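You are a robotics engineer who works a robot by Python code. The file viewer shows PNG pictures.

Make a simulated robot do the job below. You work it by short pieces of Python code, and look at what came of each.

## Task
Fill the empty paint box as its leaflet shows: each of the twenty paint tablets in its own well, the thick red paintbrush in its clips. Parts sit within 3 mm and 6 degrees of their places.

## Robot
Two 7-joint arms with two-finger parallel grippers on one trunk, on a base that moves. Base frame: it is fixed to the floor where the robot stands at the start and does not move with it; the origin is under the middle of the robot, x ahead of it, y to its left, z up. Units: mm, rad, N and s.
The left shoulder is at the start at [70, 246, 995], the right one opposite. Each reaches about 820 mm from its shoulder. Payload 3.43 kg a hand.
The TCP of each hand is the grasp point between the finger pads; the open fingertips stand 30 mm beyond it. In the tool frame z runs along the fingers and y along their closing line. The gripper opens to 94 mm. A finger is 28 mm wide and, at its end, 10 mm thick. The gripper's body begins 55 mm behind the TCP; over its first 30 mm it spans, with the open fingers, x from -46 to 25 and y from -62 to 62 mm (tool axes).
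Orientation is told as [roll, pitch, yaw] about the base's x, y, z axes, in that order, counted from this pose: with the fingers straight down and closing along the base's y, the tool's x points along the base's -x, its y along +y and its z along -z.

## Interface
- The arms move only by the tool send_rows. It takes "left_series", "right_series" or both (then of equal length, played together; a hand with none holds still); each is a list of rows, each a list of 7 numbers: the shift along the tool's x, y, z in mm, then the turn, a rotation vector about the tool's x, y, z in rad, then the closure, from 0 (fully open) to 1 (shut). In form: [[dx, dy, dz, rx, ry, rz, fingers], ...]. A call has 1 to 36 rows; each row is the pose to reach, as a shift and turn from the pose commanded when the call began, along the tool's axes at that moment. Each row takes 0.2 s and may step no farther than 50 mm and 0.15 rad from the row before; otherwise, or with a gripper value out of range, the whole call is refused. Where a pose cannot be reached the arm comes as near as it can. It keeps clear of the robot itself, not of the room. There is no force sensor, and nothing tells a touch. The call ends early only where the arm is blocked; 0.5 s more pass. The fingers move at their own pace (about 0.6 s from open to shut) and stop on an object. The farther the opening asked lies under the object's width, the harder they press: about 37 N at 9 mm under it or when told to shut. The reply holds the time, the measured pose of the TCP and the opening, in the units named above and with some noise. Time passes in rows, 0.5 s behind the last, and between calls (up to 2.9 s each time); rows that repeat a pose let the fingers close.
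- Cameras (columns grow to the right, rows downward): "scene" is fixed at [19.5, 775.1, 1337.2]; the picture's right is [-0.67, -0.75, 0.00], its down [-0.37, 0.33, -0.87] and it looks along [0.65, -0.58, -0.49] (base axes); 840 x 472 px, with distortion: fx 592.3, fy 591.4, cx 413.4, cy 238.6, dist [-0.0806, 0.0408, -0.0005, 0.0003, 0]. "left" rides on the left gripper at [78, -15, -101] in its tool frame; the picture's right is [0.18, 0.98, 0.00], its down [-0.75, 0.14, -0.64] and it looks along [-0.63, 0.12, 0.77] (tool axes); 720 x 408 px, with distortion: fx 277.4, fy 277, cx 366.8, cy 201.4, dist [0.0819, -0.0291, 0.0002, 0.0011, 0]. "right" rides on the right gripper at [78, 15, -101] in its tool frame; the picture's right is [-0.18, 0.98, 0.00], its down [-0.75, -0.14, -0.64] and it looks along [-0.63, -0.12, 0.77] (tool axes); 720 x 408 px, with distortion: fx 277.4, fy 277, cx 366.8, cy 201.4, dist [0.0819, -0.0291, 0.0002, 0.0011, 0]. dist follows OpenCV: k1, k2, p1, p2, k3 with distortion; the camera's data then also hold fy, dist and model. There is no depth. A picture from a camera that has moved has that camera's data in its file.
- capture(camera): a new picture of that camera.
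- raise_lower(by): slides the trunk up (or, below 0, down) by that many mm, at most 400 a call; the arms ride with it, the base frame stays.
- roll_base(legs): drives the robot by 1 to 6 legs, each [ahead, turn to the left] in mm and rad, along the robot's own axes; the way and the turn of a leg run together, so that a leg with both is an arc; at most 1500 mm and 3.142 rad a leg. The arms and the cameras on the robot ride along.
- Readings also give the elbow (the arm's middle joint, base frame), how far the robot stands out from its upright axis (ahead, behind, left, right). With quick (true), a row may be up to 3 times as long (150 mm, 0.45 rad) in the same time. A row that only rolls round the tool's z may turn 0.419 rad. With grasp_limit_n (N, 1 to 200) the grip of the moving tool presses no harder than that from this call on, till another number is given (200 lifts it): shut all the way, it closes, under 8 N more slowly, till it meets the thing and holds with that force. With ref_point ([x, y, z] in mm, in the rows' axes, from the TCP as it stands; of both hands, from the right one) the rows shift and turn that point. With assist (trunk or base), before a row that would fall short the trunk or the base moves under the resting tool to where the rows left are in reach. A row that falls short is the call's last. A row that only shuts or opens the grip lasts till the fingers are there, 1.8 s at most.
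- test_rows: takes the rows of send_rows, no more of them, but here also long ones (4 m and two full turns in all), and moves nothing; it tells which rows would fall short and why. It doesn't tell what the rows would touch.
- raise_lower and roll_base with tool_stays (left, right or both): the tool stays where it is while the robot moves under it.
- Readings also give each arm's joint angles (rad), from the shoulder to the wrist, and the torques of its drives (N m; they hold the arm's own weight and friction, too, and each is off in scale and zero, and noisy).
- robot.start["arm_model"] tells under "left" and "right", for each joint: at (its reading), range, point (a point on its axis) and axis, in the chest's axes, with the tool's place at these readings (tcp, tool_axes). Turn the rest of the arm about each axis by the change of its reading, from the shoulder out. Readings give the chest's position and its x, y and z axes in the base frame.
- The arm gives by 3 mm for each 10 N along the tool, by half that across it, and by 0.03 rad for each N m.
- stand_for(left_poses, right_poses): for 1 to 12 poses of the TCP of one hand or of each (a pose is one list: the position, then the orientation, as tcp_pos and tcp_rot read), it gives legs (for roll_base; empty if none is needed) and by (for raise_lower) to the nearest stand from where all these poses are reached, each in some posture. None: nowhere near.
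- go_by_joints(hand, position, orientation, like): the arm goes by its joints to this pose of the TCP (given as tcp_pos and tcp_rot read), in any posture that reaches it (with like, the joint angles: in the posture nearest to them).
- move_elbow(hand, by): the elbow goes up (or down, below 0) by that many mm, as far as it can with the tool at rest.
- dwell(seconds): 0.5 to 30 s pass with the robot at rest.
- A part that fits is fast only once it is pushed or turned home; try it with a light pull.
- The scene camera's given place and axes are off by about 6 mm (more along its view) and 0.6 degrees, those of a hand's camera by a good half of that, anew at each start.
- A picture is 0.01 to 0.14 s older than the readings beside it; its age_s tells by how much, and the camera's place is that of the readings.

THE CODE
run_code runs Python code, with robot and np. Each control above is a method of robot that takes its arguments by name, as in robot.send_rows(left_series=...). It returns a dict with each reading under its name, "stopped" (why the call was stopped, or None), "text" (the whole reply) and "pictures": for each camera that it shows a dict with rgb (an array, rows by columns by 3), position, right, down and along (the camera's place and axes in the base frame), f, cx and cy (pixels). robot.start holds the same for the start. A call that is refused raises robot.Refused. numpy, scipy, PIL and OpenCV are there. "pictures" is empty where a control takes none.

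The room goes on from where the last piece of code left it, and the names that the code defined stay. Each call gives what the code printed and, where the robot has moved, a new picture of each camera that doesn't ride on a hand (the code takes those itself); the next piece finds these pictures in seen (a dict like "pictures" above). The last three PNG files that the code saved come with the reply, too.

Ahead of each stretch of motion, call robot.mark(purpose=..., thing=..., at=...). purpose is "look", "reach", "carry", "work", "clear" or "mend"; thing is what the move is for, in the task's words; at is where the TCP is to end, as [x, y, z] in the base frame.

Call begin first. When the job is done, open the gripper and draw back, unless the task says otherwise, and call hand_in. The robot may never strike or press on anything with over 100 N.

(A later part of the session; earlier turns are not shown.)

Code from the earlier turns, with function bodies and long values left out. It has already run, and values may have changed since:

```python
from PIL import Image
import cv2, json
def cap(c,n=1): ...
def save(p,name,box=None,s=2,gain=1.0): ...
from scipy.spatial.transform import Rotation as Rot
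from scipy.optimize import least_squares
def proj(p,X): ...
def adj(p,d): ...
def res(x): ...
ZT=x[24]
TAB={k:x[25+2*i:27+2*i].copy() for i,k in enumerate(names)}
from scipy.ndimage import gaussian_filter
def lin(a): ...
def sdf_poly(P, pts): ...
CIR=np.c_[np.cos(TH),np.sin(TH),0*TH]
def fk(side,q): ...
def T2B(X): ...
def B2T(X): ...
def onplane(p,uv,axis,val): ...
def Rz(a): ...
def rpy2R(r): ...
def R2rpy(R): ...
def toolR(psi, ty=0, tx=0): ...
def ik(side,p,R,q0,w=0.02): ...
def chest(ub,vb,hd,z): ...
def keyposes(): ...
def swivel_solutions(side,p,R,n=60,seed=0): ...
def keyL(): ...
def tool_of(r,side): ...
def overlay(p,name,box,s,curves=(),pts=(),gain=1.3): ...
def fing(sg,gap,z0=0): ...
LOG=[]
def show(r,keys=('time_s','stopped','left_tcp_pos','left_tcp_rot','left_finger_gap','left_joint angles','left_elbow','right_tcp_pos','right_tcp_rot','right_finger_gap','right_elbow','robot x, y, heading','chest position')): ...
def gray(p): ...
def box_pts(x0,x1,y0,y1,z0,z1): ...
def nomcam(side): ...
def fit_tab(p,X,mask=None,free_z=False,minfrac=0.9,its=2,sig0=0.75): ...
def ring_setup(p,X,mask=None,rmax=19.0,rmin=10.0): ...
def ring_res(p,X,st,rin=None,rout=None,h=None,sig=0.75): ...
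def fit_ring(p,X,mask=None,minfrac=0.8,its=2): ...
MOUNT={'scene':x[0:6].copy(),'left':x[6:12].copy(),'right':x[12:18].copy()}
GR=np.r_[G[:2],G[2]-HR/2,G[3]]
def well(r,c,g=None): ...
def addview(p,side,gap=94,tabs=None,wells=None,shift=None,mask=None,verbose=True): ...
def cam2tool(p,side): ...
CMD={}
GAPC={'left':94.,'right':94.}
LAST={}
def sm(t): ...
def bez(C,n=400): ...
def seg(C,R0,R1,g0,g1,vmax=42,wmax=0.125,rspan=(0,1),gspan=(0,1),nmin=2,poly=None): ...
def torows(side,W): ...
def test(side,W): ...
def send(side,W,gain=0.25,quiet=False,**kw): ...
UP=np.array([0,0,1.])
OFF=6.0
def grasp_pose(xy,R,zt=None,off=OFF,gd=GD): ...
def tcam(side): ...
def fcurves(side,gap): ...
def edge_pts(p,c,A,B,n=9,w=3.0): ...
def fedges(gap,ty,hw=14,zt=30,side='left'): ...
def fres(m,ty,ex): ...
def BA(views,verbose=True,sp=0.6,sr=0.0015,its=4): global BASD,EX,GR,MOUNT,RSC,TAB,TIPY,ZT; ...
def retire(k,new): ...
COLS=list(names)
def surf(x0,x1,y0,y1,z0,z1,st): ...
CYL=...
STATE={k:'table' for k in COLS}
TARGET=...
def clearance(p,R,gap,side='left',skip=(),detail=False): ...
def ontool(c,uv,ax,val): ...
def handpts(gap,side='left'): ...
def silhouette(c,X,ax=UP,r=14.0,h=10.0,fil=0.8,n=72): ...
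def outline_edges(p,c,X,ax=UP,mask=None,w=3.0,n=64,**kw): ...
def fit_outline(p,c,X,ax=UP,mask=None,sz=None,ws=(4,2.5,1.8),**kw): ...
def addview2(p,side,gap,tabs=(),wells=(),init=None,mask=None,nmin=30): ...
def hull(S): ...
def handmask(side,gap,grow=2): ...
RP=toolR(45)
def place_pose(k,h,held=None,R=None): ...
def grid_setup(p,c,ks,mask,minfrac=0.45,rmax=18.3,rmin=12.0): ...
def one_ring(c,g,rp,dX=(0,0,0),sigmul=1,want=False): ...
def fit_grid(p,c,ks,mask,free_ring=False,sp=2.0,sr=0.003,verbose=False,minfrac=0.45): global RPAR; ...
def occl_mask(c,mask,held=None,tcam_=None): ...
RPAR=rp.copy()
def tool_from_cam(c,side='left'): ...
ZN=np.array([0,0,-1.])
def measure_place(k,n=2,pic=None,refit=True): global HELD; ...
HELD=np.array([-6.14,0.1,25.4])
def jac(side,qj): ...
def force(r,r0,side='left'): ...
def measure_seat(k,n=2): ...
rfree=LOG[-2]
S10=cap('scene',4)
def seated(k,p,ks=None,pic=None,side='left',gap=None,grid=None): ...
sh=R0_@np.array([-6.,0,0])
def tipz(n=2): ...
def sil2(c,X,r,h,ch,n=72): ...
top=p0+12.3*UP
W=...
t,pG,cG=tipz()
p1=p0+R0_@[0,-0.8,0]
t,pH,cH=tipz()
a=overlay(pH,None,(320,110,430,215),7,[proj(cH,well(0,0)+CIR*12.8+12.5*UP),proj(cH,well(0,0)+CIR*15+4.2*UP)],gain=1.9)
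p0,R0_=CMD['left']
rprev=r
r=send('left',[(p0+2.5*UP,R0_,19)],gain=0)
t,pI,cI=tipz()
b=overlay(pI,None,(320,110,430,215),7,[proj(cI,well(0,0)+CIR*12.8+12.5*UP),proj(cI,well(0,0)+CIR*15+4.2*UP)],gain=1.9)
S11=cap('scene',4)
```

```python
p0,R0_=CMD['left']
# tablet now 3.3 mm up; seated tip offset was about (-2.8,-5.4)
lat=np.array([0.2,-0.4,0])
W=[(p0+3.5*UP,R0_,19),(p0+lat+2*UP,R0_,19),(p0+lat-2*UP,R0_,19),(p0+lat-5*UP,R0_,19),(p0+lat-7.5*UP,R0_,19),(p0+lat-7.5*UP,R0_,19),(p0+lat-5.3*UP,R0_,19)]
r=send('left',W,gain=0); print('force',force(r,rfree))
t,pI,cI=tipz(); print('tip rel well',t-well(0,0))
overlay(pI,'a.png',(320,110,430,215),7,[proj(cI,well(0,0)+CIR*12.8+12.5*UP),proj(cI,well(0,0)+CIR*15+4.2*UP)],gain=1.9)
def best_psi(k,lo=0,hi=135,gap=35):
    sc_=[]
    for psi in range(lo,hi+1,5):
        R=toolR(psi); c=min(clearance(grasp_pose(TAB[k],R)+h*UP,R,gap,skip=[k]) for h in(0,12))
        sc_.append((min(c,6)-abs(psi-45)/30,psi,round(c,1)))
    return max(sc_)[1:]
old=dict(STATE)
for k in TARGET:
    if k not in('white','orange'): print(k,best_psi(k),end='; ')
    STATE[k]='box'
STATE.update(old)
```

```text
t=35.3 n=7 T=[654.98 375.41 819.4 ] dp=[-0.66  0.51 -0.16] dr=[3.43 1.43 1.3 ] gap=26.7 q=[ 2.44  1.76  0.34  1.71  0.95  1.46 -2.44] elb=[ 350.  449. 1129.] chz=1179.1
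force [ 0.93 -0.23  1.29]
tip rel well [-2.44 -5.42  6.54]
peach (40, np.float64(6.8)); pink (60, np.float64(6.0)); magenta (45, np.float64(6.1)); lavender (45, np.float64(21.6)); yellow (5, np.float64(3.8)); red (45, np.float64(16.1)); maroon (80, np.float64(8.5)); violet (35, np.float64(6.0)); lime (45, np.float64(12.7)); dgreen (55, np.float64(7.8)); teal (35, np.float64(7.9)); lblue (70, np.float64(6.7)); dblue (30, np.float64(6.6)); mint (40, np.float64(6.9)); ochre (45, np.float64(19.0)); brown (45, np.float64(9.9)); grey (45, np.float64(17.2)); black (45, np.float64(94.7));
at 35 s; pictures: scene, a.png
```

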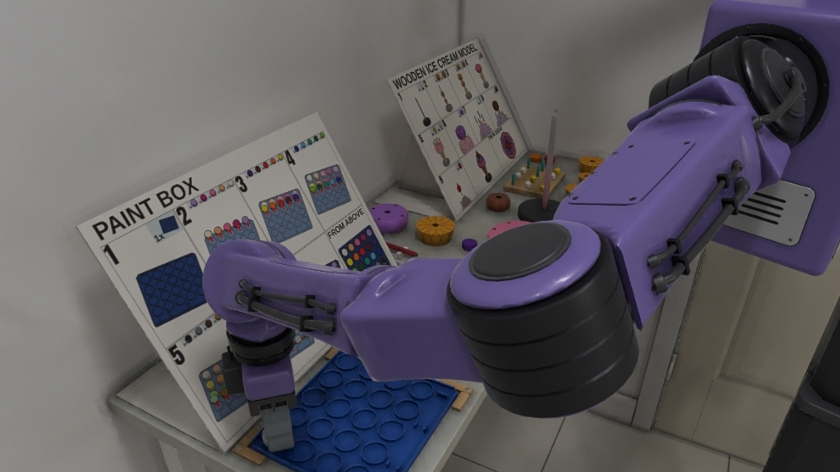

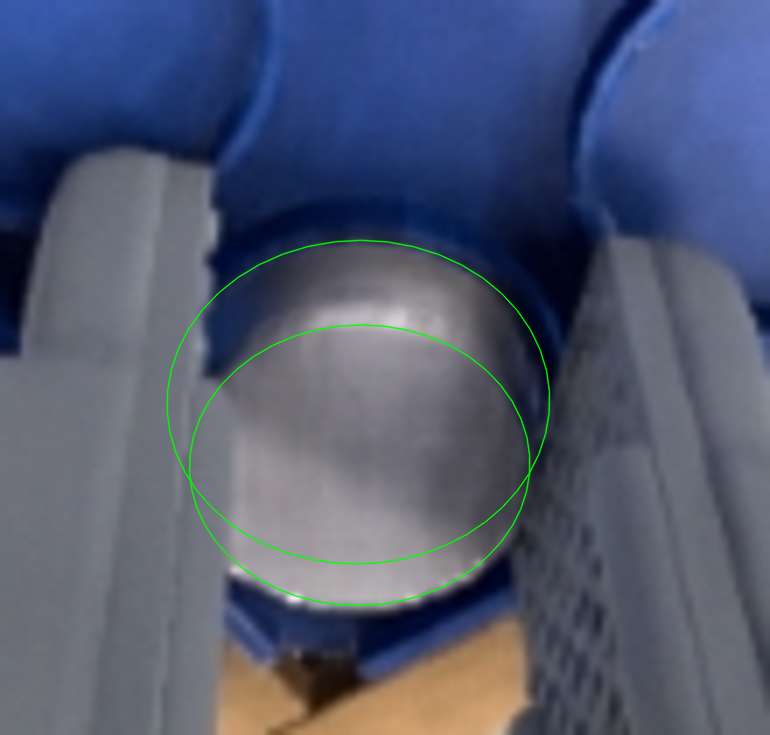

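```python
def seg(C,R0,R1,g0,g1,vmax=44,wmax=0.135,rspan=(0,1),gspan=(0,1),nmin=2,poly=None,lin_=0.15):
    Pp=bez(C) if poly is None else np.array(poly); s=np.r_[0,np.cumsum(np.linalg.norm(np.diff(Pp,axis=0),axis=1))]; L=max(s[-1],1e-6)
    rv=Rot.from_matrix(R0.T@R1).as_rotvec()
    for n in range(nmin,80):
        t=np.arange(n+1)/n; e=lin_*t+(1-lin_)*sm(t)
        pos=np.c_[[np.interp(e*L,s,Pp[:,i]) for i in range(3)]].T
        tt=np.clip((t-rspan[0])/(rspan[1]-rspan[0]),0,1); f=0.6*tt+0.4*sm(tt)
        if np.max(np.linalg.norm(np.diff(pos,axis=0),axis=1))<=vmax and np.max(np.diff(f))*np.linalg.norm(rv)<=wmax: break
    g=g0+(g1-g0)*np.clip((t-gspan[0])/(gspan[1]-gspan[0]),0,1)
    return [(pos[i],R0@Rot.from_rotvec(rv*f[i]).as_matrix(),g[i]) for i in range(1,n+1)]
def clearance(p,R,gap,side='left',skip=(),detail=False,held=None):
    Hp=handpts(gap,side)
    if held is not None: Hp=np.r_[Hp,held+CIR[::2]*14+[0,0,11],held+CIR[::2]*14+[0,0,5],held+CIR[::4]*7+[0,0,11]]
    X=B2T(p+Hp@R.T); D={}; cy=dict(CYL)
    for k in COLS:
        if k in skip or STATE[k]=='hand': continue
        cy[k]=(*B2T([*TAB[k],0])[:2],14,ZT+1) if STATE[k]=='table' else (*B2T(well(*TARGET[k])-GOFF)[:2],14.3,GR[2]+12.4-GOFF[2])
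    for k,(u,v,r_,z) in cy.items():
        if k in skip: continue
        a=np.hypot(X[:,0]-u,X[:,1]-v)-r_; b=X[:,2]-z
        D[k]=np.min(np.where((a>0)&(b>0),np.hypot(a,b),np.maximum(a,b)))
    for k,(v0,v1) in {'leaf1':(0,426),'leaf2':(-642,-216)}.items():
        a=(697-X[:,0])*0.866+(X[:,2]-782)*0.5; b=np.maximum(v0-X[:,1],X[:,1]-v1); c=(X[:,0]-697)*0.5+(X[:,2]-782)*0.866-303
        m=np.maximum(np.maximum(a,b),c); D[k]=np.min(np.where(m>0,np.sqrt(np.clip(a,0,None)**2+np.clip(b,0,None)**2+np.clip(c,0,None)**2),m))
    D['wall']=X[:,1].min()+637; D['back']=895-X[:,0].max()
    k=sorted(D,key=D.get)
    return [(n,round(float(D[n]),1)) for n in k[:3]] if detail else D[k[0]]
GOFF=np.array([-1.2,1.2,1.4])
def path_clear(side,W,gap,skip=(),held=None):
    pts=[(CMD[side][0],CMD[side][1])]+[(p,R) for p,R,g in W]; worst=(None,1e9,0)
    for i in range(1,len(pts)):
        for f in(0.5,1):
            p=pts[i-1][0]*(1-f)+pts[i][0]*f; R=Rot.from_matrix([pts[i-1][1],pts[i][1]]).mean([1-f+1e-9,f]).as_matrix()
            c=clearance(p,R,gap if gap else W[i-1][2],side,skip,True,held)[0]
            if c[1]<worst[1]: worst=(c[0],c[1],i)
    return worst
def reach_ok(side,W):
    t=robot.test_rows(**{side+'_series':torows(side,W)})['text']
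    if 'every row is in reach' not in t: raise RuntimeError(t)
def arc(p0,p1,h):
    z=max(p0[2],p1[2]-8)+h; a=np.r_[p0[:2],z]; b=np.r_[p1[:2],z]
    return [p0,a,a,b,b,p1]
def fl(v): return list(map(float,v))
NAME={'white':'white','peach':'peach','pink':'pink','magenta':'magenta','lavender':'lavender','yellow':'yellow','orange':'orange','red':'red','maroon':'dark red','violet':'violet','lime':'lime green','dgreen':'dark green','teal':'teal','lblue':'light blue','dblue':'dark blue','mint':'mint green','ochre':'ochre','brown':'brown','grey':'grey','black':'black'}
def tn(k): return NAME[k]+' paint tablet'
PRE=15.; GAPP=35.; CUR={}
def release(prev):
    p0,R0_=CMD['left']; robot.mark(purpose='clear',thing=tn(prev),at=fl(p0+12*UP))
    send('left',[(p0,R0_,33.)],gain=0,quiet=True); STATE[prev]='box'
    assert LAST['left']['left_finger_gap']>31
def approach(k,psi=None,h=42,prev=None,minc=2.5):
    if psi is None: psi,c=best_psi(k)
    R=toolR(psi); CUR.update(k=k,R=R,psi=psi); p0,R0_=CMD['left']; p1=grasp_pose(TAB[k],R)+PRE*UP
    W=seg(arc(p0,p1,h),R0_,R,GAPC['left'],GAPP,rspan=(0.18,0.8),gspan=(0.3,0.6))
    wc=path_clear('left',W,None,skip=[prev] if prev else []); print(f'{k}: psi {psi} approach clear {wc}')
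    assert wc[1]>minc; reach_ok('left',W)
    robot.mark(purpose='reach',thing=tn(k),at=fl(p1-PRE*UP)); send('left',W,gain=0.15)
def look_tab(k,pic=None):
    p=cap('left',2); q=adj(p,MOUNT['left']); m=handmask('left',LAST['left']['left_finger_gap'],grow=1)
    o=fit_outline(p,q,np.r_[TAB[k],ZT],mask=m,ws=(6,4,2.5,1.8)); CUR['pic']=p
    if pic and o is not None: overlay(p,pic,(290,80,470,220),5,[hull(silhouette(q,o[0]))],o[3],gain=1.5)
    oz=fit_outline(p,q,o[0],mask=m,ws=(1.8,),sz=4)
    tp,tR=cam2tool(p,'left'); col=p['rgb'][tuple(np.round(proj(q,o[0])[0][::-1]).astype(int))]
    print(f'  seen {o[0][:2]-TAB[k]} dz {oz[0][2]-ZT:.1f} med {o[1]:.2f} n {o[2]} col {col.round()} track {tp-CMD["left"][0]}')
    assert o[1]<0.45 and o[2]>=36 and np.linalg.norm(o[0][:2]-TAB[k])<4.5 and abs(oz[0][2]-ZT)<3, 'tablet not as expected'
    return o[0],tp
def grasp(k,X,tp):
    global HELD
    R=CUR['R']; p0,R0_=CMD['left']; err=tp-p0; t=grasp_pose(X,R)-err*[0.7,0.7,0.3]; d=t-p0
    W=[(p0+d*[a,a,b],R,GAPP) for a,b in[(0.7,0.3),(1,0.72),(1,0.96),(1,1)]]+[(t,R,19.)]
    r=send('left',W,gain=0.1); g=r['left_finger_gap']
    assert 25.5<g<28.5, 'bad grip'
    p=cap('left',2); tp,tR=cam2tool(p,'left'); z=0.5*(tp[2]+r['left_tcp_pos'][2])*0.75+0.25*CMD['left'][0][2]-ZT
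    o=fit_outline(p,tcam('left'),[-OFF,0,z],ax=ZN,mask=handmask('left',g,grow=1),ws=(4,2.5,1.6)); HELD=o[0]; STATE[k]='hand'; CUR['gpic']=p
    print(f'  held {HELD} med {o[1]:.2f} n {o[2]}')
    assert abs(HELD[1])<1.2 and -9.5<HELD[0]<-3.5 and 23.5<z<27.3
HOV=10.5
def carry(k,h=45,minc=2.5):
    p0,R0_=CMD['left']; p1=place_pose(k,HOV)-GOFF
    W=seg(arc(p0,p1,h),R0_,RP,19,19,rspan=(0.18,0.8))
    wc=path_clear('left',W,27,held=HELD); print(f'  carry clear {wc}'); assert wc[1]>minc; reach_ok('left',W)
    robot.mark(purpose='carry',thing=tn(k),at=fl(place_pose(k,1.4)-GOFF)); r=send('left',W,gain=0.15)
    assert 25.5<r['left_finger_gap']<28.5, 'lost it'
SEAT=1.3
def insert(k,pic=None):
    global GOFF
    h0=HELD.copy(); e,p,c2=measure_place(k,pic=pic); q=adj(p,MOUNT['left']); CUR['hpic']=p
    assert np.linalg.norm(HELD-h0)<1.2 and np.linalg.norm(e[:2])<5 and 6.5<e[2]<14, 'odd hover'
    GOFF=0.7*GOFF+0.3*(tool_from_cam(c2)[0]-cam2tool(p,'left')[0])
    p0,R0_=CMD['left']; lat=-(e-[0,-0.25,0])*[1,1,0]; dz=e[2]-SEAT
    W=[(p0+lat-0.22*dz*UP,R0_,19),(p0+lat-0.6*dz*UP,R0_,19),(p0+lat-(dz+0.3)*UP,R0_,19),(p0+lat-(dz+2.8)*UP,R0_,19),(p0+lat-(dz+2.8)*UP,R0_,19),(p0+lat-(dz+0.8)*UP,R0_,19)]
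    r=send('left',W,gain=0); e,p,c2=measure_seat(k); CUR['spic']=(p,c2)
    assert e[2]<SEAT+1.3 and np.linalg.norm(e[:2])<1.8, 'not seated'
def seatpic(k,name=None):
    p,c=CUR['spic']; X=well(*TARGET[k])
    return overlay(p,name,(300,90,450,220),4,[proj(c,X+CIR*12.8+12.5*UP)],gain=1.6)
release('white'); approach('peach',prev='white'); X,tp=look_tab('peach','a.png'); grasp('peach',X,tp); carry('peach')
e,p,c2=measure_place('peach',pic='b.png',refit=False)
```

```text
peach: psi 40 approach clear ('peach', 10.1, 11)
t=39.0 n=11 T=[582.56 105.49 829.8 ] dp=[-0.78 -2.8  -1.15] dr=[ 0.36 -1.37 -0.34] gap=33.7 q=[ 2.    1.    0.57  2.17  1.09  1.08 -1.36] elb=[ 503.  359. 1226.] chz=1179.1
  seen [ 1.58 -0.97] dz -0.7 med 0.18 n 56 col [103.  70.  52.] track [-0.26 -2.72 -1.24]
t=40.7 n=5 T=[584.78 108.09 817.  ] dp=[-1.34 -0.54  0.68] dr=[ 1.01  1.73 -5.34] gap=26.8 q=[ 1.96  0.99  0.57  2.14  1.08  1.04 -1.35] elb=[ 507.  357. 1219.] chz=1179.1
  held [-5.83  0.23 26.03] med 0.17 n 34
  carry clear ('white', 6.3, 10)
t=43.2 n=10 T=[653.3  336.48 830.9 ] dp=[-0.97 -0.99  1.44] dr=[-0.   0.  -4.6] gap=26.8 q=[ 2.51  1.74  0.28  1.8   0.91  1.49 -2.34] elb=[ 357.  452. 1132.] chz=1181.1
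  held [-5.87  0.22 26.02] (free [-4.91 -0.12 24.34]) med 0.28 n 34 rings 9 camfix [-1.77  1.75  1.93] [-1.75  2.88  3.28] | err(base) [-0.94 -1.36 13.  ] tilt [ 2.94 -1.65]
at 43 s; pictures: scene, a.png, b.png
```

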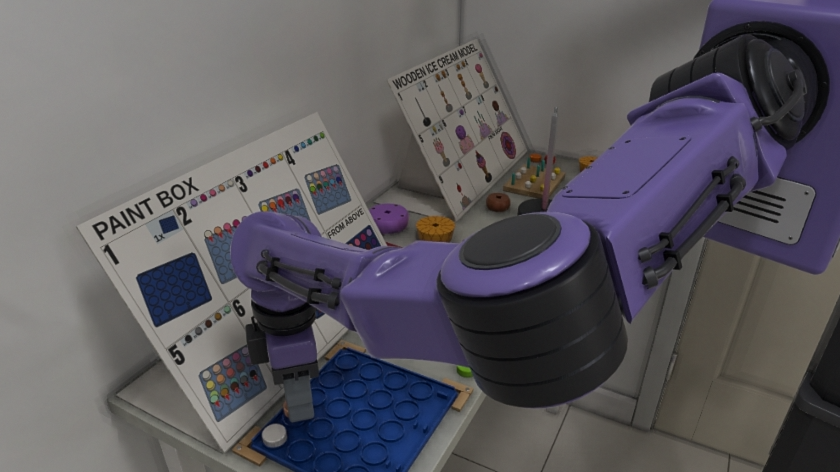

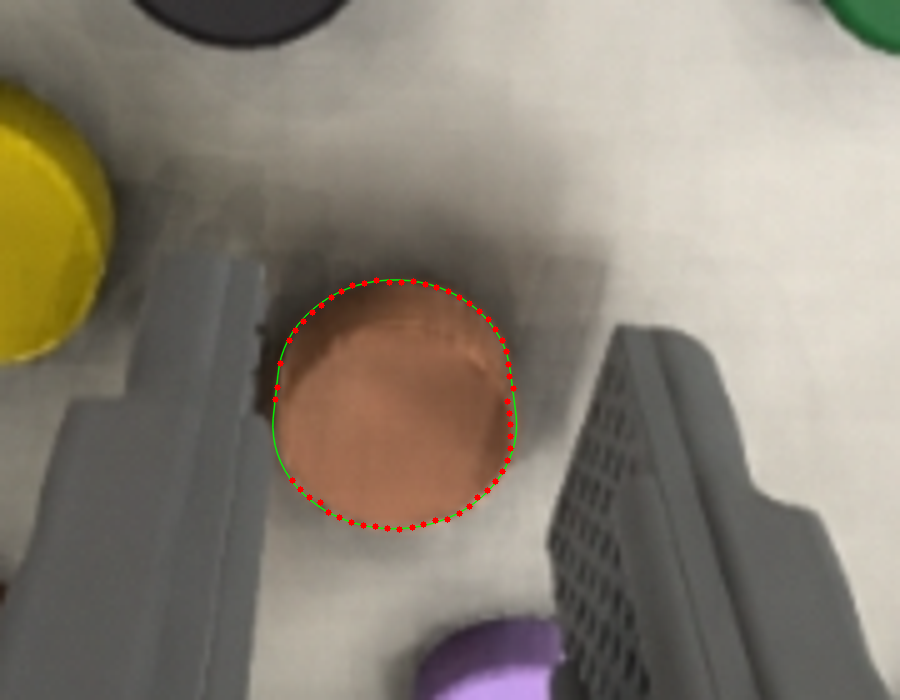

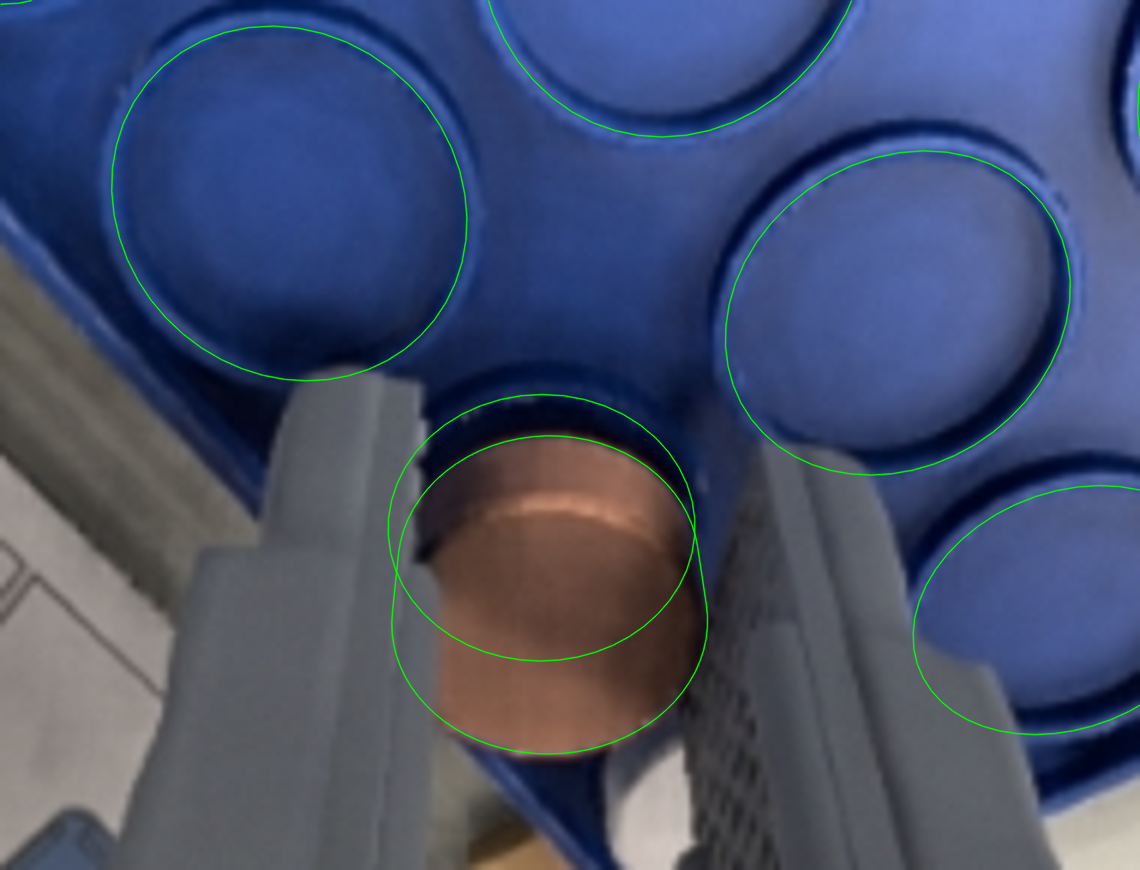

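```python
GAPP=34.
def release(prev):
    p0,R0_=CMD['left']; robot.mark(purpose='clear',thing=tn(prev),at=fl(p0+12*UP))
    send('left',[(p0,R0_,GAPP)],gain=0,quiet=True); STATE[prev]='box'
    assert LAST['left']['left_finger_gap']>31
insert('peach'); a=seatpic('peach')
def cycle(k,prev,psi=None):
    if prev: release(prev)
    approach(k,psi=psi,prev=prev); X,tp=look_tab(k); grasp(k,X,tp); carry(k); insert(k); return seatpic(k)
b=cycle('pink','peach')
Image.fromarray(np.hstack([a,b])).save('a.png')
```

```text
held [-5.86  0.22 26.02] (free [-4.9  -0.12 24.34]) med 0.25 n 34 rings 9 camfix [-1.77  1.75  1.94] [-1.73  2.89  3.3 ] | err(base) [-0.92 -1.33 13.  ] tilt [ 2.96 -1.64]
t=44.6 n=6 T=[655.1  337.64 820.5 ] dp=[-0.44 -0.22  3.33] dr=[ 1.86 -3.09 -2.92] gap=26.8 q=[ 2.59  1.72  0.16  1.78  0.94  1.43 -2.31] elb=[ 365.  447. 1132.] chz=1180.9
  seat err [0.21 0.46 0.31] camfix [-2.26  0.93  1.26]
pink: psi 60 approach clear ('white', 3.3, 1)
t=48.9 n=14 T=[605.96 -46.07 829.1 ] dp=[-2.71 -1.05 -1.85] dr=[-1.79  1.33  5.59] gap=33.8 q=[ 1.8   0.5   0.83  1.87  1.31  1.07 -0.84] elb=[ 569.  219. 1222.] chz=1179.3
  seen [0.48 0.78] dz -0.1 med 0.23 n 45 col [110.  52.  72.] track [-4.16 -0.44 -0.92]
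t=50.5 n=5 T=[614.4  -46.24 816.  ] dp=[ 1.9   0.57 -0.23] dr=[-1.79  1.34  3.59] gap=26.8 q=[ 1.77  0.49  0.83  1.82  1.31  1.05 -0.86] elb=[ 572.  215. 1209.] chz=1179.3
  held [-5.14 -2.69 25.55] med 0.67 n 35
Traceback (most recent call last):
  File "code46", line 11, in <module>
    b=cycle('pink','peach')
  File "code46", line 10, in cycle
    approach(k,psi=psi,prev=prev); X,tp=look_tab(k); grasp(k,X,tp); carry(k); insert(k); return seatpic(k)
                                                     ~~~~~^^^^^^^^
  File "code45", line 77, in grasp
    assert abs(HELD[1])<1.2 and -9.5<HELD[0]<-3.5 and 23.5<z<27.3
           ^^^^^^^^^^^^^^^^^^^^^^^^^^^^^^^^^^^^^^^^^^^^^^^^^^^^^^
AssertionError
at 51 s; pictures: scene
```

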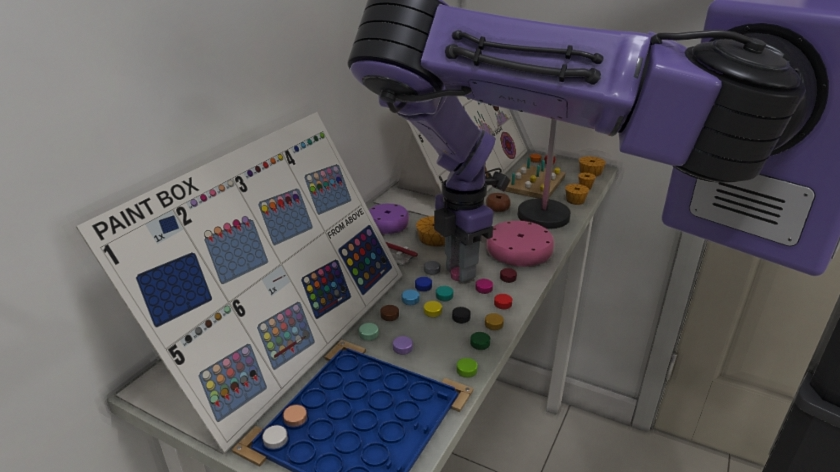

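```python
p=cap('left',3); q=adj(p,MOUNT['left']); tp,tR=cam2tool(p,'left'); print(B2T(tp),tp-CMD['left'][0], cam2tool(CUR['gpic'],'left')[0]-tp)
print([ (q_['pictures']['left']['position'],q_['pictures']['left']['age_s']) for q_ in CUR['pic']['reads']],[ (q_['pictures']['left']['position'],q_['pictures']['left']['age_s']) for q_ in CUR['gpic']['reads']])
m=handmask('left',26.8,grow=1)
o=fit_outline(p,tcam('left'),[-6,0,25.5],ax=ZN,mask=m,ws=(7,4,2.5,1.6)); print(o[:3])
overlay(p,'a.png',(250,20,500,240),5,[hull(silhouette(tcam('left'),o[0],ZN))]+[hull(silhouette(q,np.r_[TAB[k],ZT])) for k in('magenta','teal','maroon')],o[3],gain=1.5)
save(np.hstack([x_['pictures']['left']['rgb'][80:220,290:470] for x_ in CUR['pic']['reads']]),'b.png',None,4,1.5)
for r in LOG[-3:]: print(r['time_s'],r['left_tcp_pos'],r['chest position'],r['chest axes'][2],r['robot x, y, heading'])
```

```text
[612.22 -45.48 815.86] [-0.59  0.48 -0.34] [0. 0. 0.]
[(array([585. ,  82.8, 930.8]), 0.016), (array([585. ,  82.8, 930.8]), 0.016)] [(array([592.5,  85. , 916.9]), 0.029), (array([592.5,  85. , 916.9]), 0.029)]
(array([-5.04, -2.51, 25.5 ]), 0.39986690784581924, 36)
45.6 [501.9, 539.7, 818.3] [160.5, 6.1, 1180.9] [-0.0003, -0.0002, 1.0] [158.5, 10.6, 0.083]
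48.9 [585.8, 161.7, 829.1] [160.7, 6.0, 1179.3] [0.0002, 0.0002, 1.0] [158.5, 10.6, 0.083]
50.5 [593.8, 164.4, 816.0] [160.6, 5.8, 1179.3] [0.0001, 0.0, 1.0] [158.5, 10.6, 0.083]
at 51 s; pictures: a.png, b.png
```

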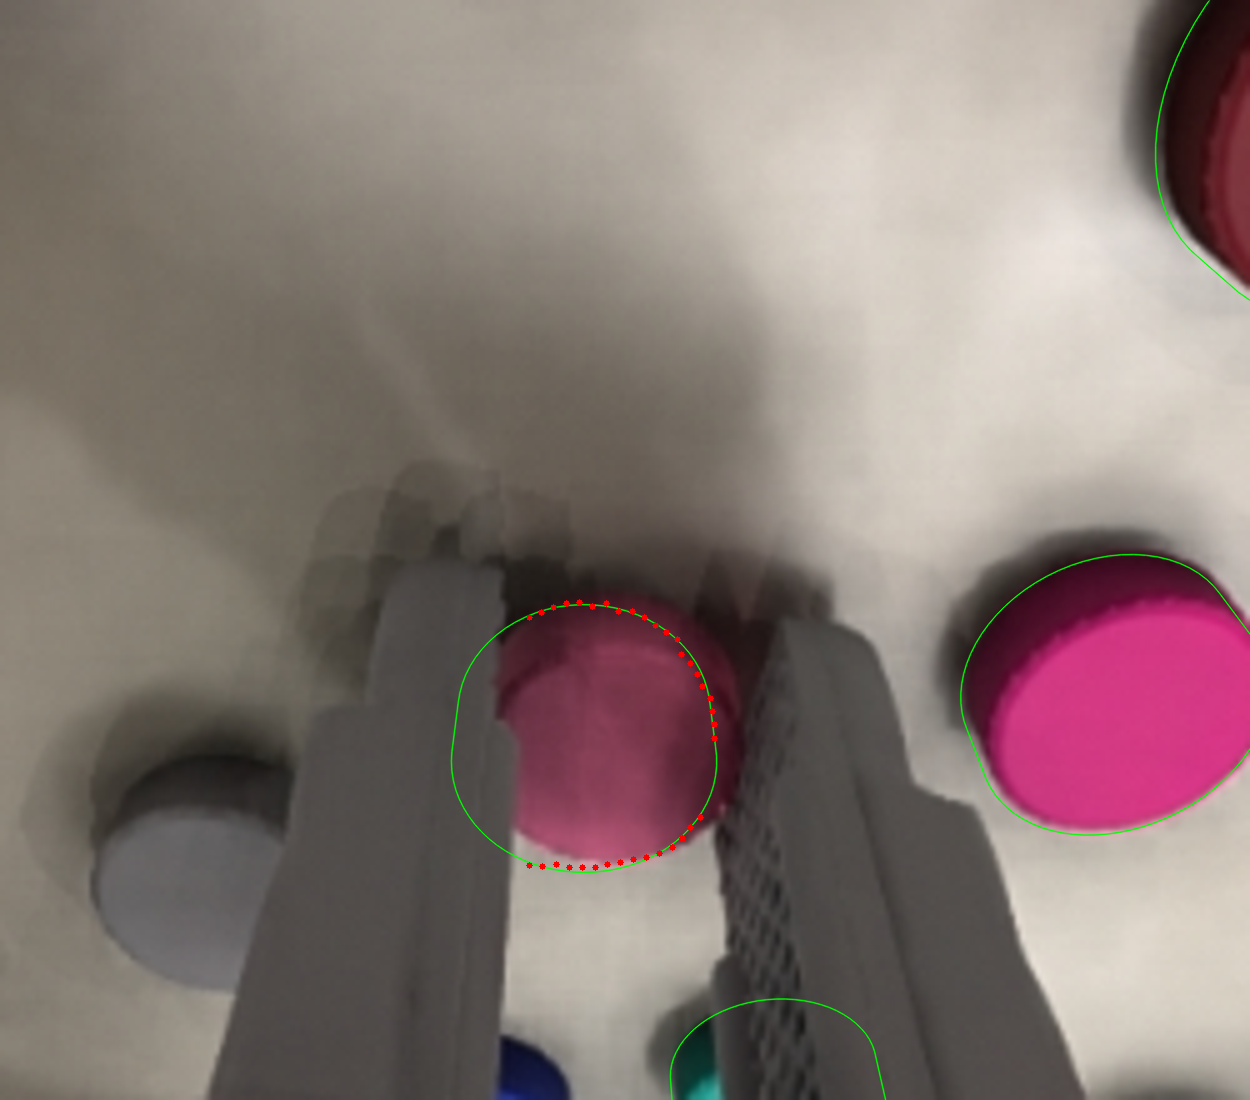

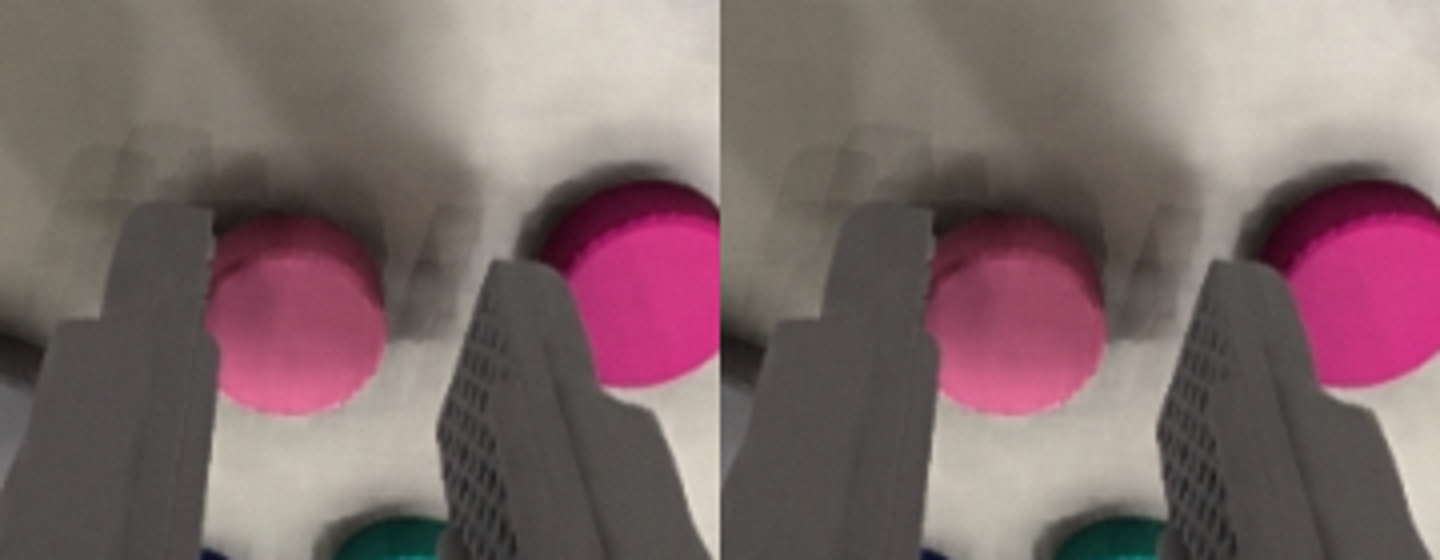

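```python
def fit_held(p,z,gap,x0=None):
    c=tcam('left'); m=handmask('left',gap,grow=1); im=gaussian_filter(np.sqrt(p['rgb']),(0.6,0.6,0)).astype(np.float32); best=[]
    xs=np.arange(-11,-1,0.2) if x0 is None else x0+np.arange(-2.4,2.5,0.2)
    for x_ in xs:
        Q=hull(silhouette(c,np.array([x_,0.1,z]),ZN)); N=Q-Q.mean(0); N/=np.linalg.norm(N,axis=1)[:,None]
        k=m[Q[:,1].round().astype(int),Q[:,0].round().astype(int)]&(np.abs(N[:,1])>0.6); Q=Q[k]; N=N[k]
        f=lambda s:cv2.remap(im,(Q[:,0]+s*N[:,0]).astype(np.float32)[None],(Q[:,1]+s*N[:,1]).astype(np.float32)[None],cv2.INTER_LINEAR)[0]
        best.append(np.mean(np.linalg.norm(f(0.7)-f(-0.7),axis=1)))
    X=np.array([xs[int(np.argmax(best))],0.1,z])
    E,g=outline_edges(p,c,X,ZN,m,1.8); wt=np.minimum(g/np.median(g),1)
    s=least_squares(lambda d:np.r_[sdf_poly(silhouette(c,X+[d[0],d[1],0],ZN),E)*wt/0.3,d[1]/0.15],np.zeros(2),loss='cauchy',f_scale=1.5)
    X=X+[*s.x,0]; return X,float(np.median(np.abs(sdf_poly(silhouette(c,X,ZN),E)))),len(E),E
def measure_place(k,n=2,pic=None,refit=True):
    global HELD
    p=cap('left',n); q=adj(p,MOUNT['left']); gap=LAST['left']['left_finger_gap']
    o=fit_held(p,HELD[2],gap,HELD[0])
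    if refit: HELD=o[0]
    mm=occl_mask(q,handmask('left',gap,grow=2),HELD)
    c2,d,_,gs=fit_grid(p,q,[TARGET[j] for j in COLS if STATE[j]!='box'],mm,minfrac=0.4)
    tp,tR=tool_from_cam(c2); e=tp+tR@(HELD+[0,0,10])-well(*TARGET[k])
    print(f'  hover: held {o[0]} med {o[1]:.2f} rings {len(gs)} camfix {c2["position"]-q["position"]} {d[3:]*1e3} | err {e}')
    if pic:
        X=well(*TARGET[k]); cv=[hull(silhouette(tcam('left'),HELD,ZN))]+[proj(c2,well(*g['k'])+CIR*RPAR[1]+RPAR[3]*UP) for g in gs]+[proj(c2,X+CIR*RPAR[1]+RPAR[3]*UP)]
        overlay(p,pic,(280,70,470,215),6,cv,gain=1.6)
    return e,p,c2
def check_grip(k):
    global HELD
    r=LAST['left']; g=r['left_finger_gap']; assert 25.5<g<28.5, 'bad grip'
    p=cap('left',2); tp,tR=cam2tool(p,'left'); z=0.35*(tp[2]+r['left_tcp_pos'][2])+0.3*CMD['left'][0][2]-ZT
    o=fit_held(p,z,g); HELD=o[0]; STATE[k]='hand'; CUR['gpic']=p
    print(f'  held {HELD} med {o[1]:.2f} n {o[2]}')
    assert abs(HELD[1])<1.2 and -9.5<HELD[0]<-3.0 and 23.5<z<27.3
def grasp(k,X,tp):
    R=CUR['R']; p0,R0_=CMD['left']; err=tp-p0; X=np.r_[0.7*X[:2]+0.3*TAB[k],ZT] if np.linalg.norm(X[:2]-TAB[k])<2.5 else X
    t=grasp_pose(X,R)-err*[0.3,0.3,0.2]; d=t-p0
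    W=[(p0+d*[a,a,b],R,GAPP) for a,b in[(0.8,0.25),(1,0.68),(1,0.95),(1,1)]]+[(t,R,19.)]
    send('left',W,gain=0.15,grasp_limit_n=20); check_grip(k)
def insert(k,pic=None):
    global GOFF
    h0=HELD.copy(); e,p,c2=measure_place(k,pic=pic); CUR['hpic']=p
    assert np.linalg.norm(HELD-h0)<1.5 and np.linalg.norm(e[:2])<5 and 6.5<e[2]<14.5, 'odd hover'
    GOFF=0.7*GOFF+0.3*(tool_from_cam(c2)[0]-cam2tool(p,'left')[0])
    p0,R0_=CMD['left']; lat=-0.65*(e-[0,-0.2,0])*[1,1,0]; dz=HOV-SEAT+0.6*(e[2]-HOV)
    if np.linalg.norm(e[:2])>2.8:
        send('left',[(p0+lat-1.5*UP,R0_,19),(p0+lat-(dz-6)*UP,R0_,19)],gain=0)
        e,p,c2=measure_place(k); assert np.linalg.norm(e[:2])<2.5
        p0,R0_=CMD['left']; lat=-0.75*(e-[0,-0.2,0])*[1,1,0]; dz=e[2]-SEAT
    W=[(p0+lat-0.2*dz*UP,R0_,19),(p0+lat-0.6*dz*UP,R0_,19),(p0+lat-(dz+0.3)*UP,R0_,19),(p0+lat-(dz+2.5)*UP,R0_,19),(p0+lat-(dz+2.5)*UP,R0_,19),(p0+lat-(dz+0.5)*UP,R0_,19)]
    r=send('left',W,gain=0); e,p,c2=measure_seat(k); CUR['spic']=(p,c2)
    assert e[2]<SEAT+1.3 and np.linalg.norm(e[:2])<1.8, 'not seated'
check_grip('pink'); carry('pink'); insert('pink'); b=seatpic('pink')
c_=cycle('magenta','pink')
Image.fromarray(np.hstack([a,b,c_])).save('a.png')
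```

```text
held [-3.3   0.11 25.56] med 0.26 n 33
  carry clear ('peach', 4.3, 13)
t=53.6 n=13 T=[657.93 299.11 827.8 ] dp=[ 2.18 -1.06 -1.08] dr=[ 0.32  5.38 -0.61] gap=26.8 q=[ 2.37  1.46  0.24  1.84  1.17  1.23 -2.1 ] elb=[ 405.  436. 1188.] chz=1180.6
  hover: held [-3.52  0.2  25.56] med 0.19 rings 12 camfix [-0.96  0.16  0.48] [-0.22  5.08 -3.91] | err [ 3.15 -2.03  9.03]
t=54.2 n=2 T=[656.22 302.91 826.5 ] dp=[1.01 0.92 0.1 ] dr=[-0.58  2.76  1.48] gap=26.8 q=[ 2.4   1.49  0.23  1.84  1.15  1.25 -2.11] elb=[ 402.  439. 1182.] chz=1180.6
  hover: held [-3.54  0.19 25.56] med 0.22 rings 12 camfix [-0.23 -0.25  2.12] [-3.56  6.45 -3.47] | err [0.1  0.44 7.99]
t=55.6 n=6 T=[654.45 301.85 820.5 ] dp=[-0.22 -0.2   1.29] dr=[-0.58  2.76  1.48] gap=26.8 q=[ 2.35  1.46  0.24  1.83  1.18  1.2  -2.09] elb=[ 406.  440. 1190.] chz=1180.5
  seat err [-0.35 -0.33  1.22] camfix [0.12 1.55 1.78]
magenta: psi 45 approach clear ('peach', 2.6, 1)
t=59.5 n=13 T=[559.47 -32.01 831.5 ] dp=[-0.19  1.24  0.55] dr=[ 0.9  -0.43 -1.6 ] gap=34.3 q=[ 1.82  0.55  0.81  2.05  1.19  1.08 -0.94] elb=[ 566.  235. 1226.] chz=1180.6
  seen [0.75 0.39] dz -0.6 med 0.13 n 50 col [84. 21. 50.] track [-0.99  1.66  0.14]
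t=61.4 n=5 T=[557.35 -33.48 815.8 ] dp=[-2.51 -0.63 -0.12] dr=[ 0.9  -0.43 -1.6 ] gap=26.6 q=[ 1.79  0.53  0.81  2.02  1.17  1.06 -0.92] elb=[ 568.  230. 1215.] chz=1180.6
  held [-7.13  0.   25.59] med 0.10 n 33
  carry clear ('pink', 7.0, 12)
t=64.3 n=12 T=[652.36 262.64 828.5 ] dp=[-1.52  1.55 -0.72] dr=[ 0.9  -0.43 -1.6 ] gap=26.6 q=[ 2.32  1.35  0.26  1.91  1.21  1.15 -1.94] elb=[ 425.  424. 1209.] chz=1178.6
  hover: held [-7.4   0.12 25.59] med 0.19 rings 15 camfix [-1.02  0.33  0.39] [ 1.07  2.28 -4.61] | err [-0.63 -0.39 10.6 ]
t=65.7 n=6 T=[653.37 261.   820.5 ] dp=[-0.2  -0.    1.15] dr=[ 0.77 -0.36 -1.36] gap=26.6 q=[ 2.26  1.32  0.29  1.89  1.24  1.1  -1.92] elb=[ 434.  420. 1208.] chz=1178.7
  seat err [ 0.24 -0.22  1.65] camfix [-0.93 -0.9   2.12]
at 66 s; pictures: scene, a.png
```

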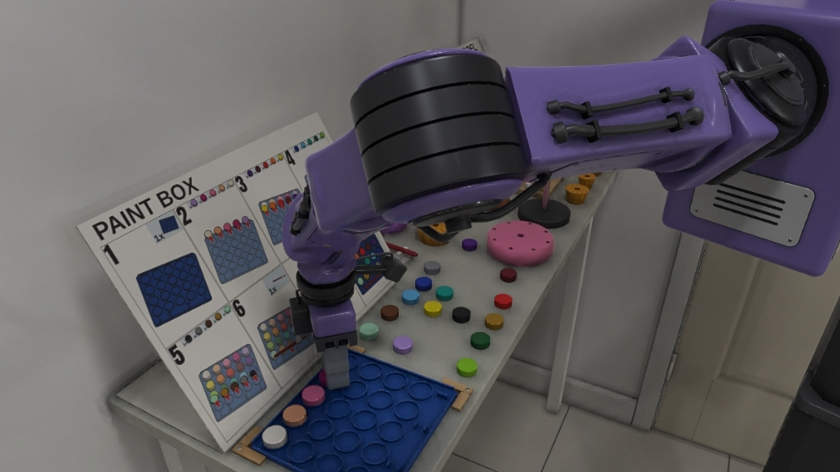

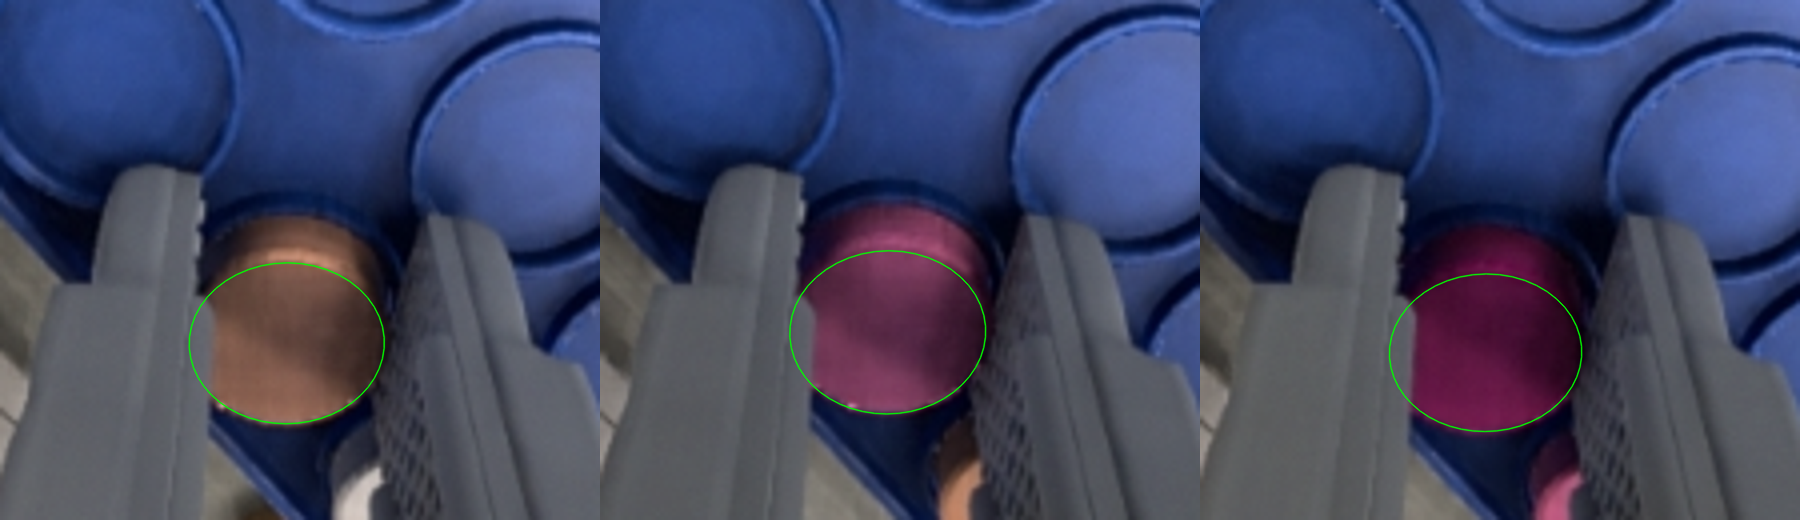

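```python
OFF=7.0
def grasp_pose(xy,R,zt=None,off=None,gd=4.5):
    zt=ZT if zt is None else zt; off=OFF if off is None else off
    return np.r_[xy[:2],zt]-R@np.array([-off,0,30-gd])
def best_psi(k,lo=0,hi=135,gap=34):
    sc_=[]
    for psi in range(lo,hi+1,5):
        R=toolR(psi); c=min(clearance(grasp_pose(TAB[k],R)+h*UP,R,gap,skip=[k]) for h in(0,12))
        sc_.append((min(c,8)-abs(psi-45)/30,psi,round(c,1)))
    return max(sc_)[1:]
def check_grip(k):
    global HELD
    r=LAST['left']; g=r['left_finger_gap']; assert 25.5<g<28.5, 'bad grip'
    p=cap('left',2); tp,tR=cam2tool(p,'left'); z=0.35*(tp[2]+r['left_tcp_pos'][2])+0.3*CMD['left'][0][2]-ZT
    o=fit_held(p,z,g); HELD=o[0]; STATE[k]='hand'; CUR['gpic']=p
    print(f'  held {HELD} med {o[1]:.2f} n {o[2]}')
    assert abs(HELD[1])<1.2 and -10.8<HELD[0]<-3.0 and 23.5<z<27.3
a=cycle('lavender','magenta'); Image.fromarray(a).save('a.png')
for psi in range(-20,140,10):
    R=toolR(psi); print(psi,clearance(grasp_pose(TAB['yellow'],R),R,34,skip=['yellow'],detail=True))
```

```text
lavender: psi 45 approach clear ('pink', 5.7, 1)
t=68.5 n=6 T=[604.81 157.   829.5 ] dp=[ 1.37  1.04 -1.45] dr=[ 2.66  0.96 -0.6 ] gap=33.7 q=[ 2.1   1.14  0.45  2.12  1.13  1.08 -1.48] elb=[ 475.  385. 1226.] chz=1181.4
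  seen [-0.48 -0.03] dz -1.3 med 0.27 n 61 col [82. 67. 98.] track [-0.02  0.9  -1.02]
t=70.3 n=5 T=[604.04 155.15 817.1 ] dp=[ 1.59 -0.67  0.95] dr=[ 1.81 -0.85 -0.6 ] gap=27.0 q=[ 2.05  1.11  0.46  2.1   1.12  1.04 -1.45] elb=[ 482.  382. 1222.] chz=1181.4
  held [-8.02  0.06 26.37] med 0.17 n 35
  carry clear ('magenta', 8.2, 5)
t=71.7 n=5 T=[649.68 222.37 829.6 ] dp=[-2.81 -0.8  -0.62] dr=[ 2.24  0.05 -1.6 ] gap=26.9 q=[ 2.18  1.24  0.37  1.94  1.24  1.09 -1.79] elb=[ 452.  406. 1220.] chz=1181.4
  hover: held [-7.99  0.22 26.37] med 0.27 rings 15 camfix [-1.59 -0.53  0.69] [-0.91  6.3  -4.57] | err [-2.62 -1.64 10.27]
t=72.4 n=2 T=[652.62 222.27 827.8 ] dp=[-1.29 -0.72  0.73] dr=[ 1.9   0.04 -0.36] gap=26.9 q=[ 2.16  1.23  0.38  1.93  1.25  1.08 -1.79] elb=[ 457.  405. 1217.] chz=1181.4
  hover: held [-7.99  0.27 26.37] med 0.24 rings 15 camfix [-2.06 -0.16 -1.68] [ 1.36  5.43 -3.81] | err [-0.43 -0.49  4.4 ]
t=73.8 n=6 T=[655.31 222.68 824.2 ] dp=[0.79 0.37 0.73] dr=[ 0.62 -2.67 -1.37] gap=26.9 q=[ 2.15  1.22  0.39  1.92  1.26  1.07 -1.79] elb=[ 458.  405. 1219.] chz=1181.3
  seat err [1.19 0.22 4.33] camfix [-2.69 -1.07  0.22]
Traceback (most recent call last):
  File "code49", line 19, in <module>
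    a=cycle('lavender','magenta'); Image.fromarray(a).save('a.png')
  File "code46", line 10, in cycle
    approach(k,psi=psi,prev=prev); X,tp=look_tab(k); grasp(k,X,tp); carry(k); insert(k); return seatpic(k)
                                                                              ~~~~~~^^^
  File "code48", line 51, in insert
    assert e[2]<SEAT+1.3 and np.linalg.norm(e[:2])<1.8, 'not seated'
           ^^^^^^^^^^^^^^^^^^^^^^^^^^^^^^^^^^^^^^^^^^^
AssertionError: not seated
at 74 s; pictures: scene
```

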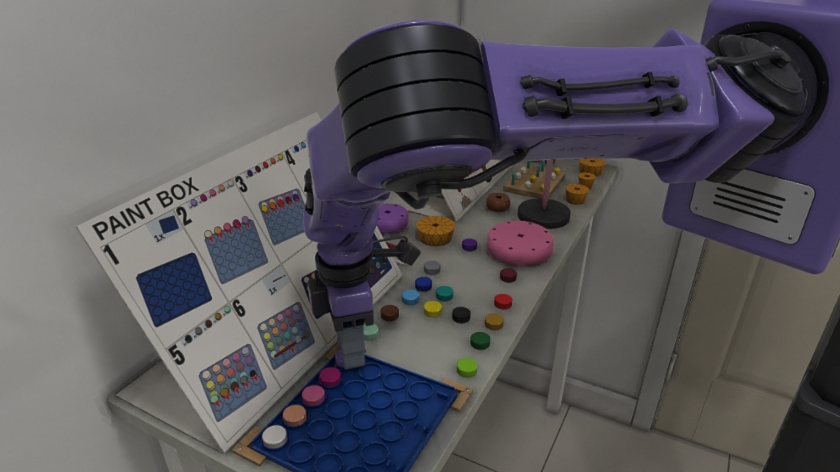

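```python
p=cap('left',3); q=adj(p,MOUNT['left']); mm=occl_mask(q,handmask('left',27,grow=2),HELD)
c2,d,_,gs=fit_grid(p,q,[TARGET[j] for j in COLS if STATE[j]!='box'],mm,minfrac=0.4,verbose=True); print(d*[1,1,1,1e3,1e3,1e3])
tp,tR=tool_from_cam(c2); print(tp+tR@(HELD+[0,0,10])-well(0,4))
overlay(p,'a.png',(300,0,720,260),3.8,[proj(c2,well(*g['k'])+CIR*15.55+RPAR[3]*UP) for g in gs],gain=1.5)
overlay(p,'b.png',(300,90,450,220),8,[proj(c2,well(0,4)+CIR*15+RPAR[3]*UP),hull(silhouette(tcam('left'),HELD,ZN))],gain=1.6)
print(force(LOG[-1],LOG[-2]))
```

```text
(1, 4) 0.84 [0.09 0.03] 10.6
(3, 3) 1.0 [-0.02 -0.03] 9.6
(1, 3) 0.74 [ 0.03 -0.03] 9.7
(2, 4) 1.0 [0.03 0.05] 7.9
(2, 2) 1.0 [-0.03 -0.11] 12.3
(2, 3) 1.0 [ 0.01 -0.  ] 9.0
(1, 2) 0.8 [0.14 0.01] 11.7
(1, 0) 0.62 [ 0.1  -0.22] 12.6
(3, 4) 0.61 [-0.04  0.04] 8.7
(3, 2) 1.0 [ 0.03 -0.15] 13.0
(3, 1) 1.0 [ 0.05 -0.19] 14.0
(3, 0) 1.0 [-0.01 -0.03] 15.2
(2, 1) 1.0 [-0.  -0.1] 13.5
(2, 0) 1.0 [-0.05  0.  ] 14.4
(1, 1) 0.97 [ 0.04 -0.02] 13.0
[ 2.34 -1.17 -1.28  0.53  7.77 -4.92]
[1.19 0.22 4.33]
[ 1.46 -0.68 -1.74]
at 74 s; pictures: a.png, b.png
```

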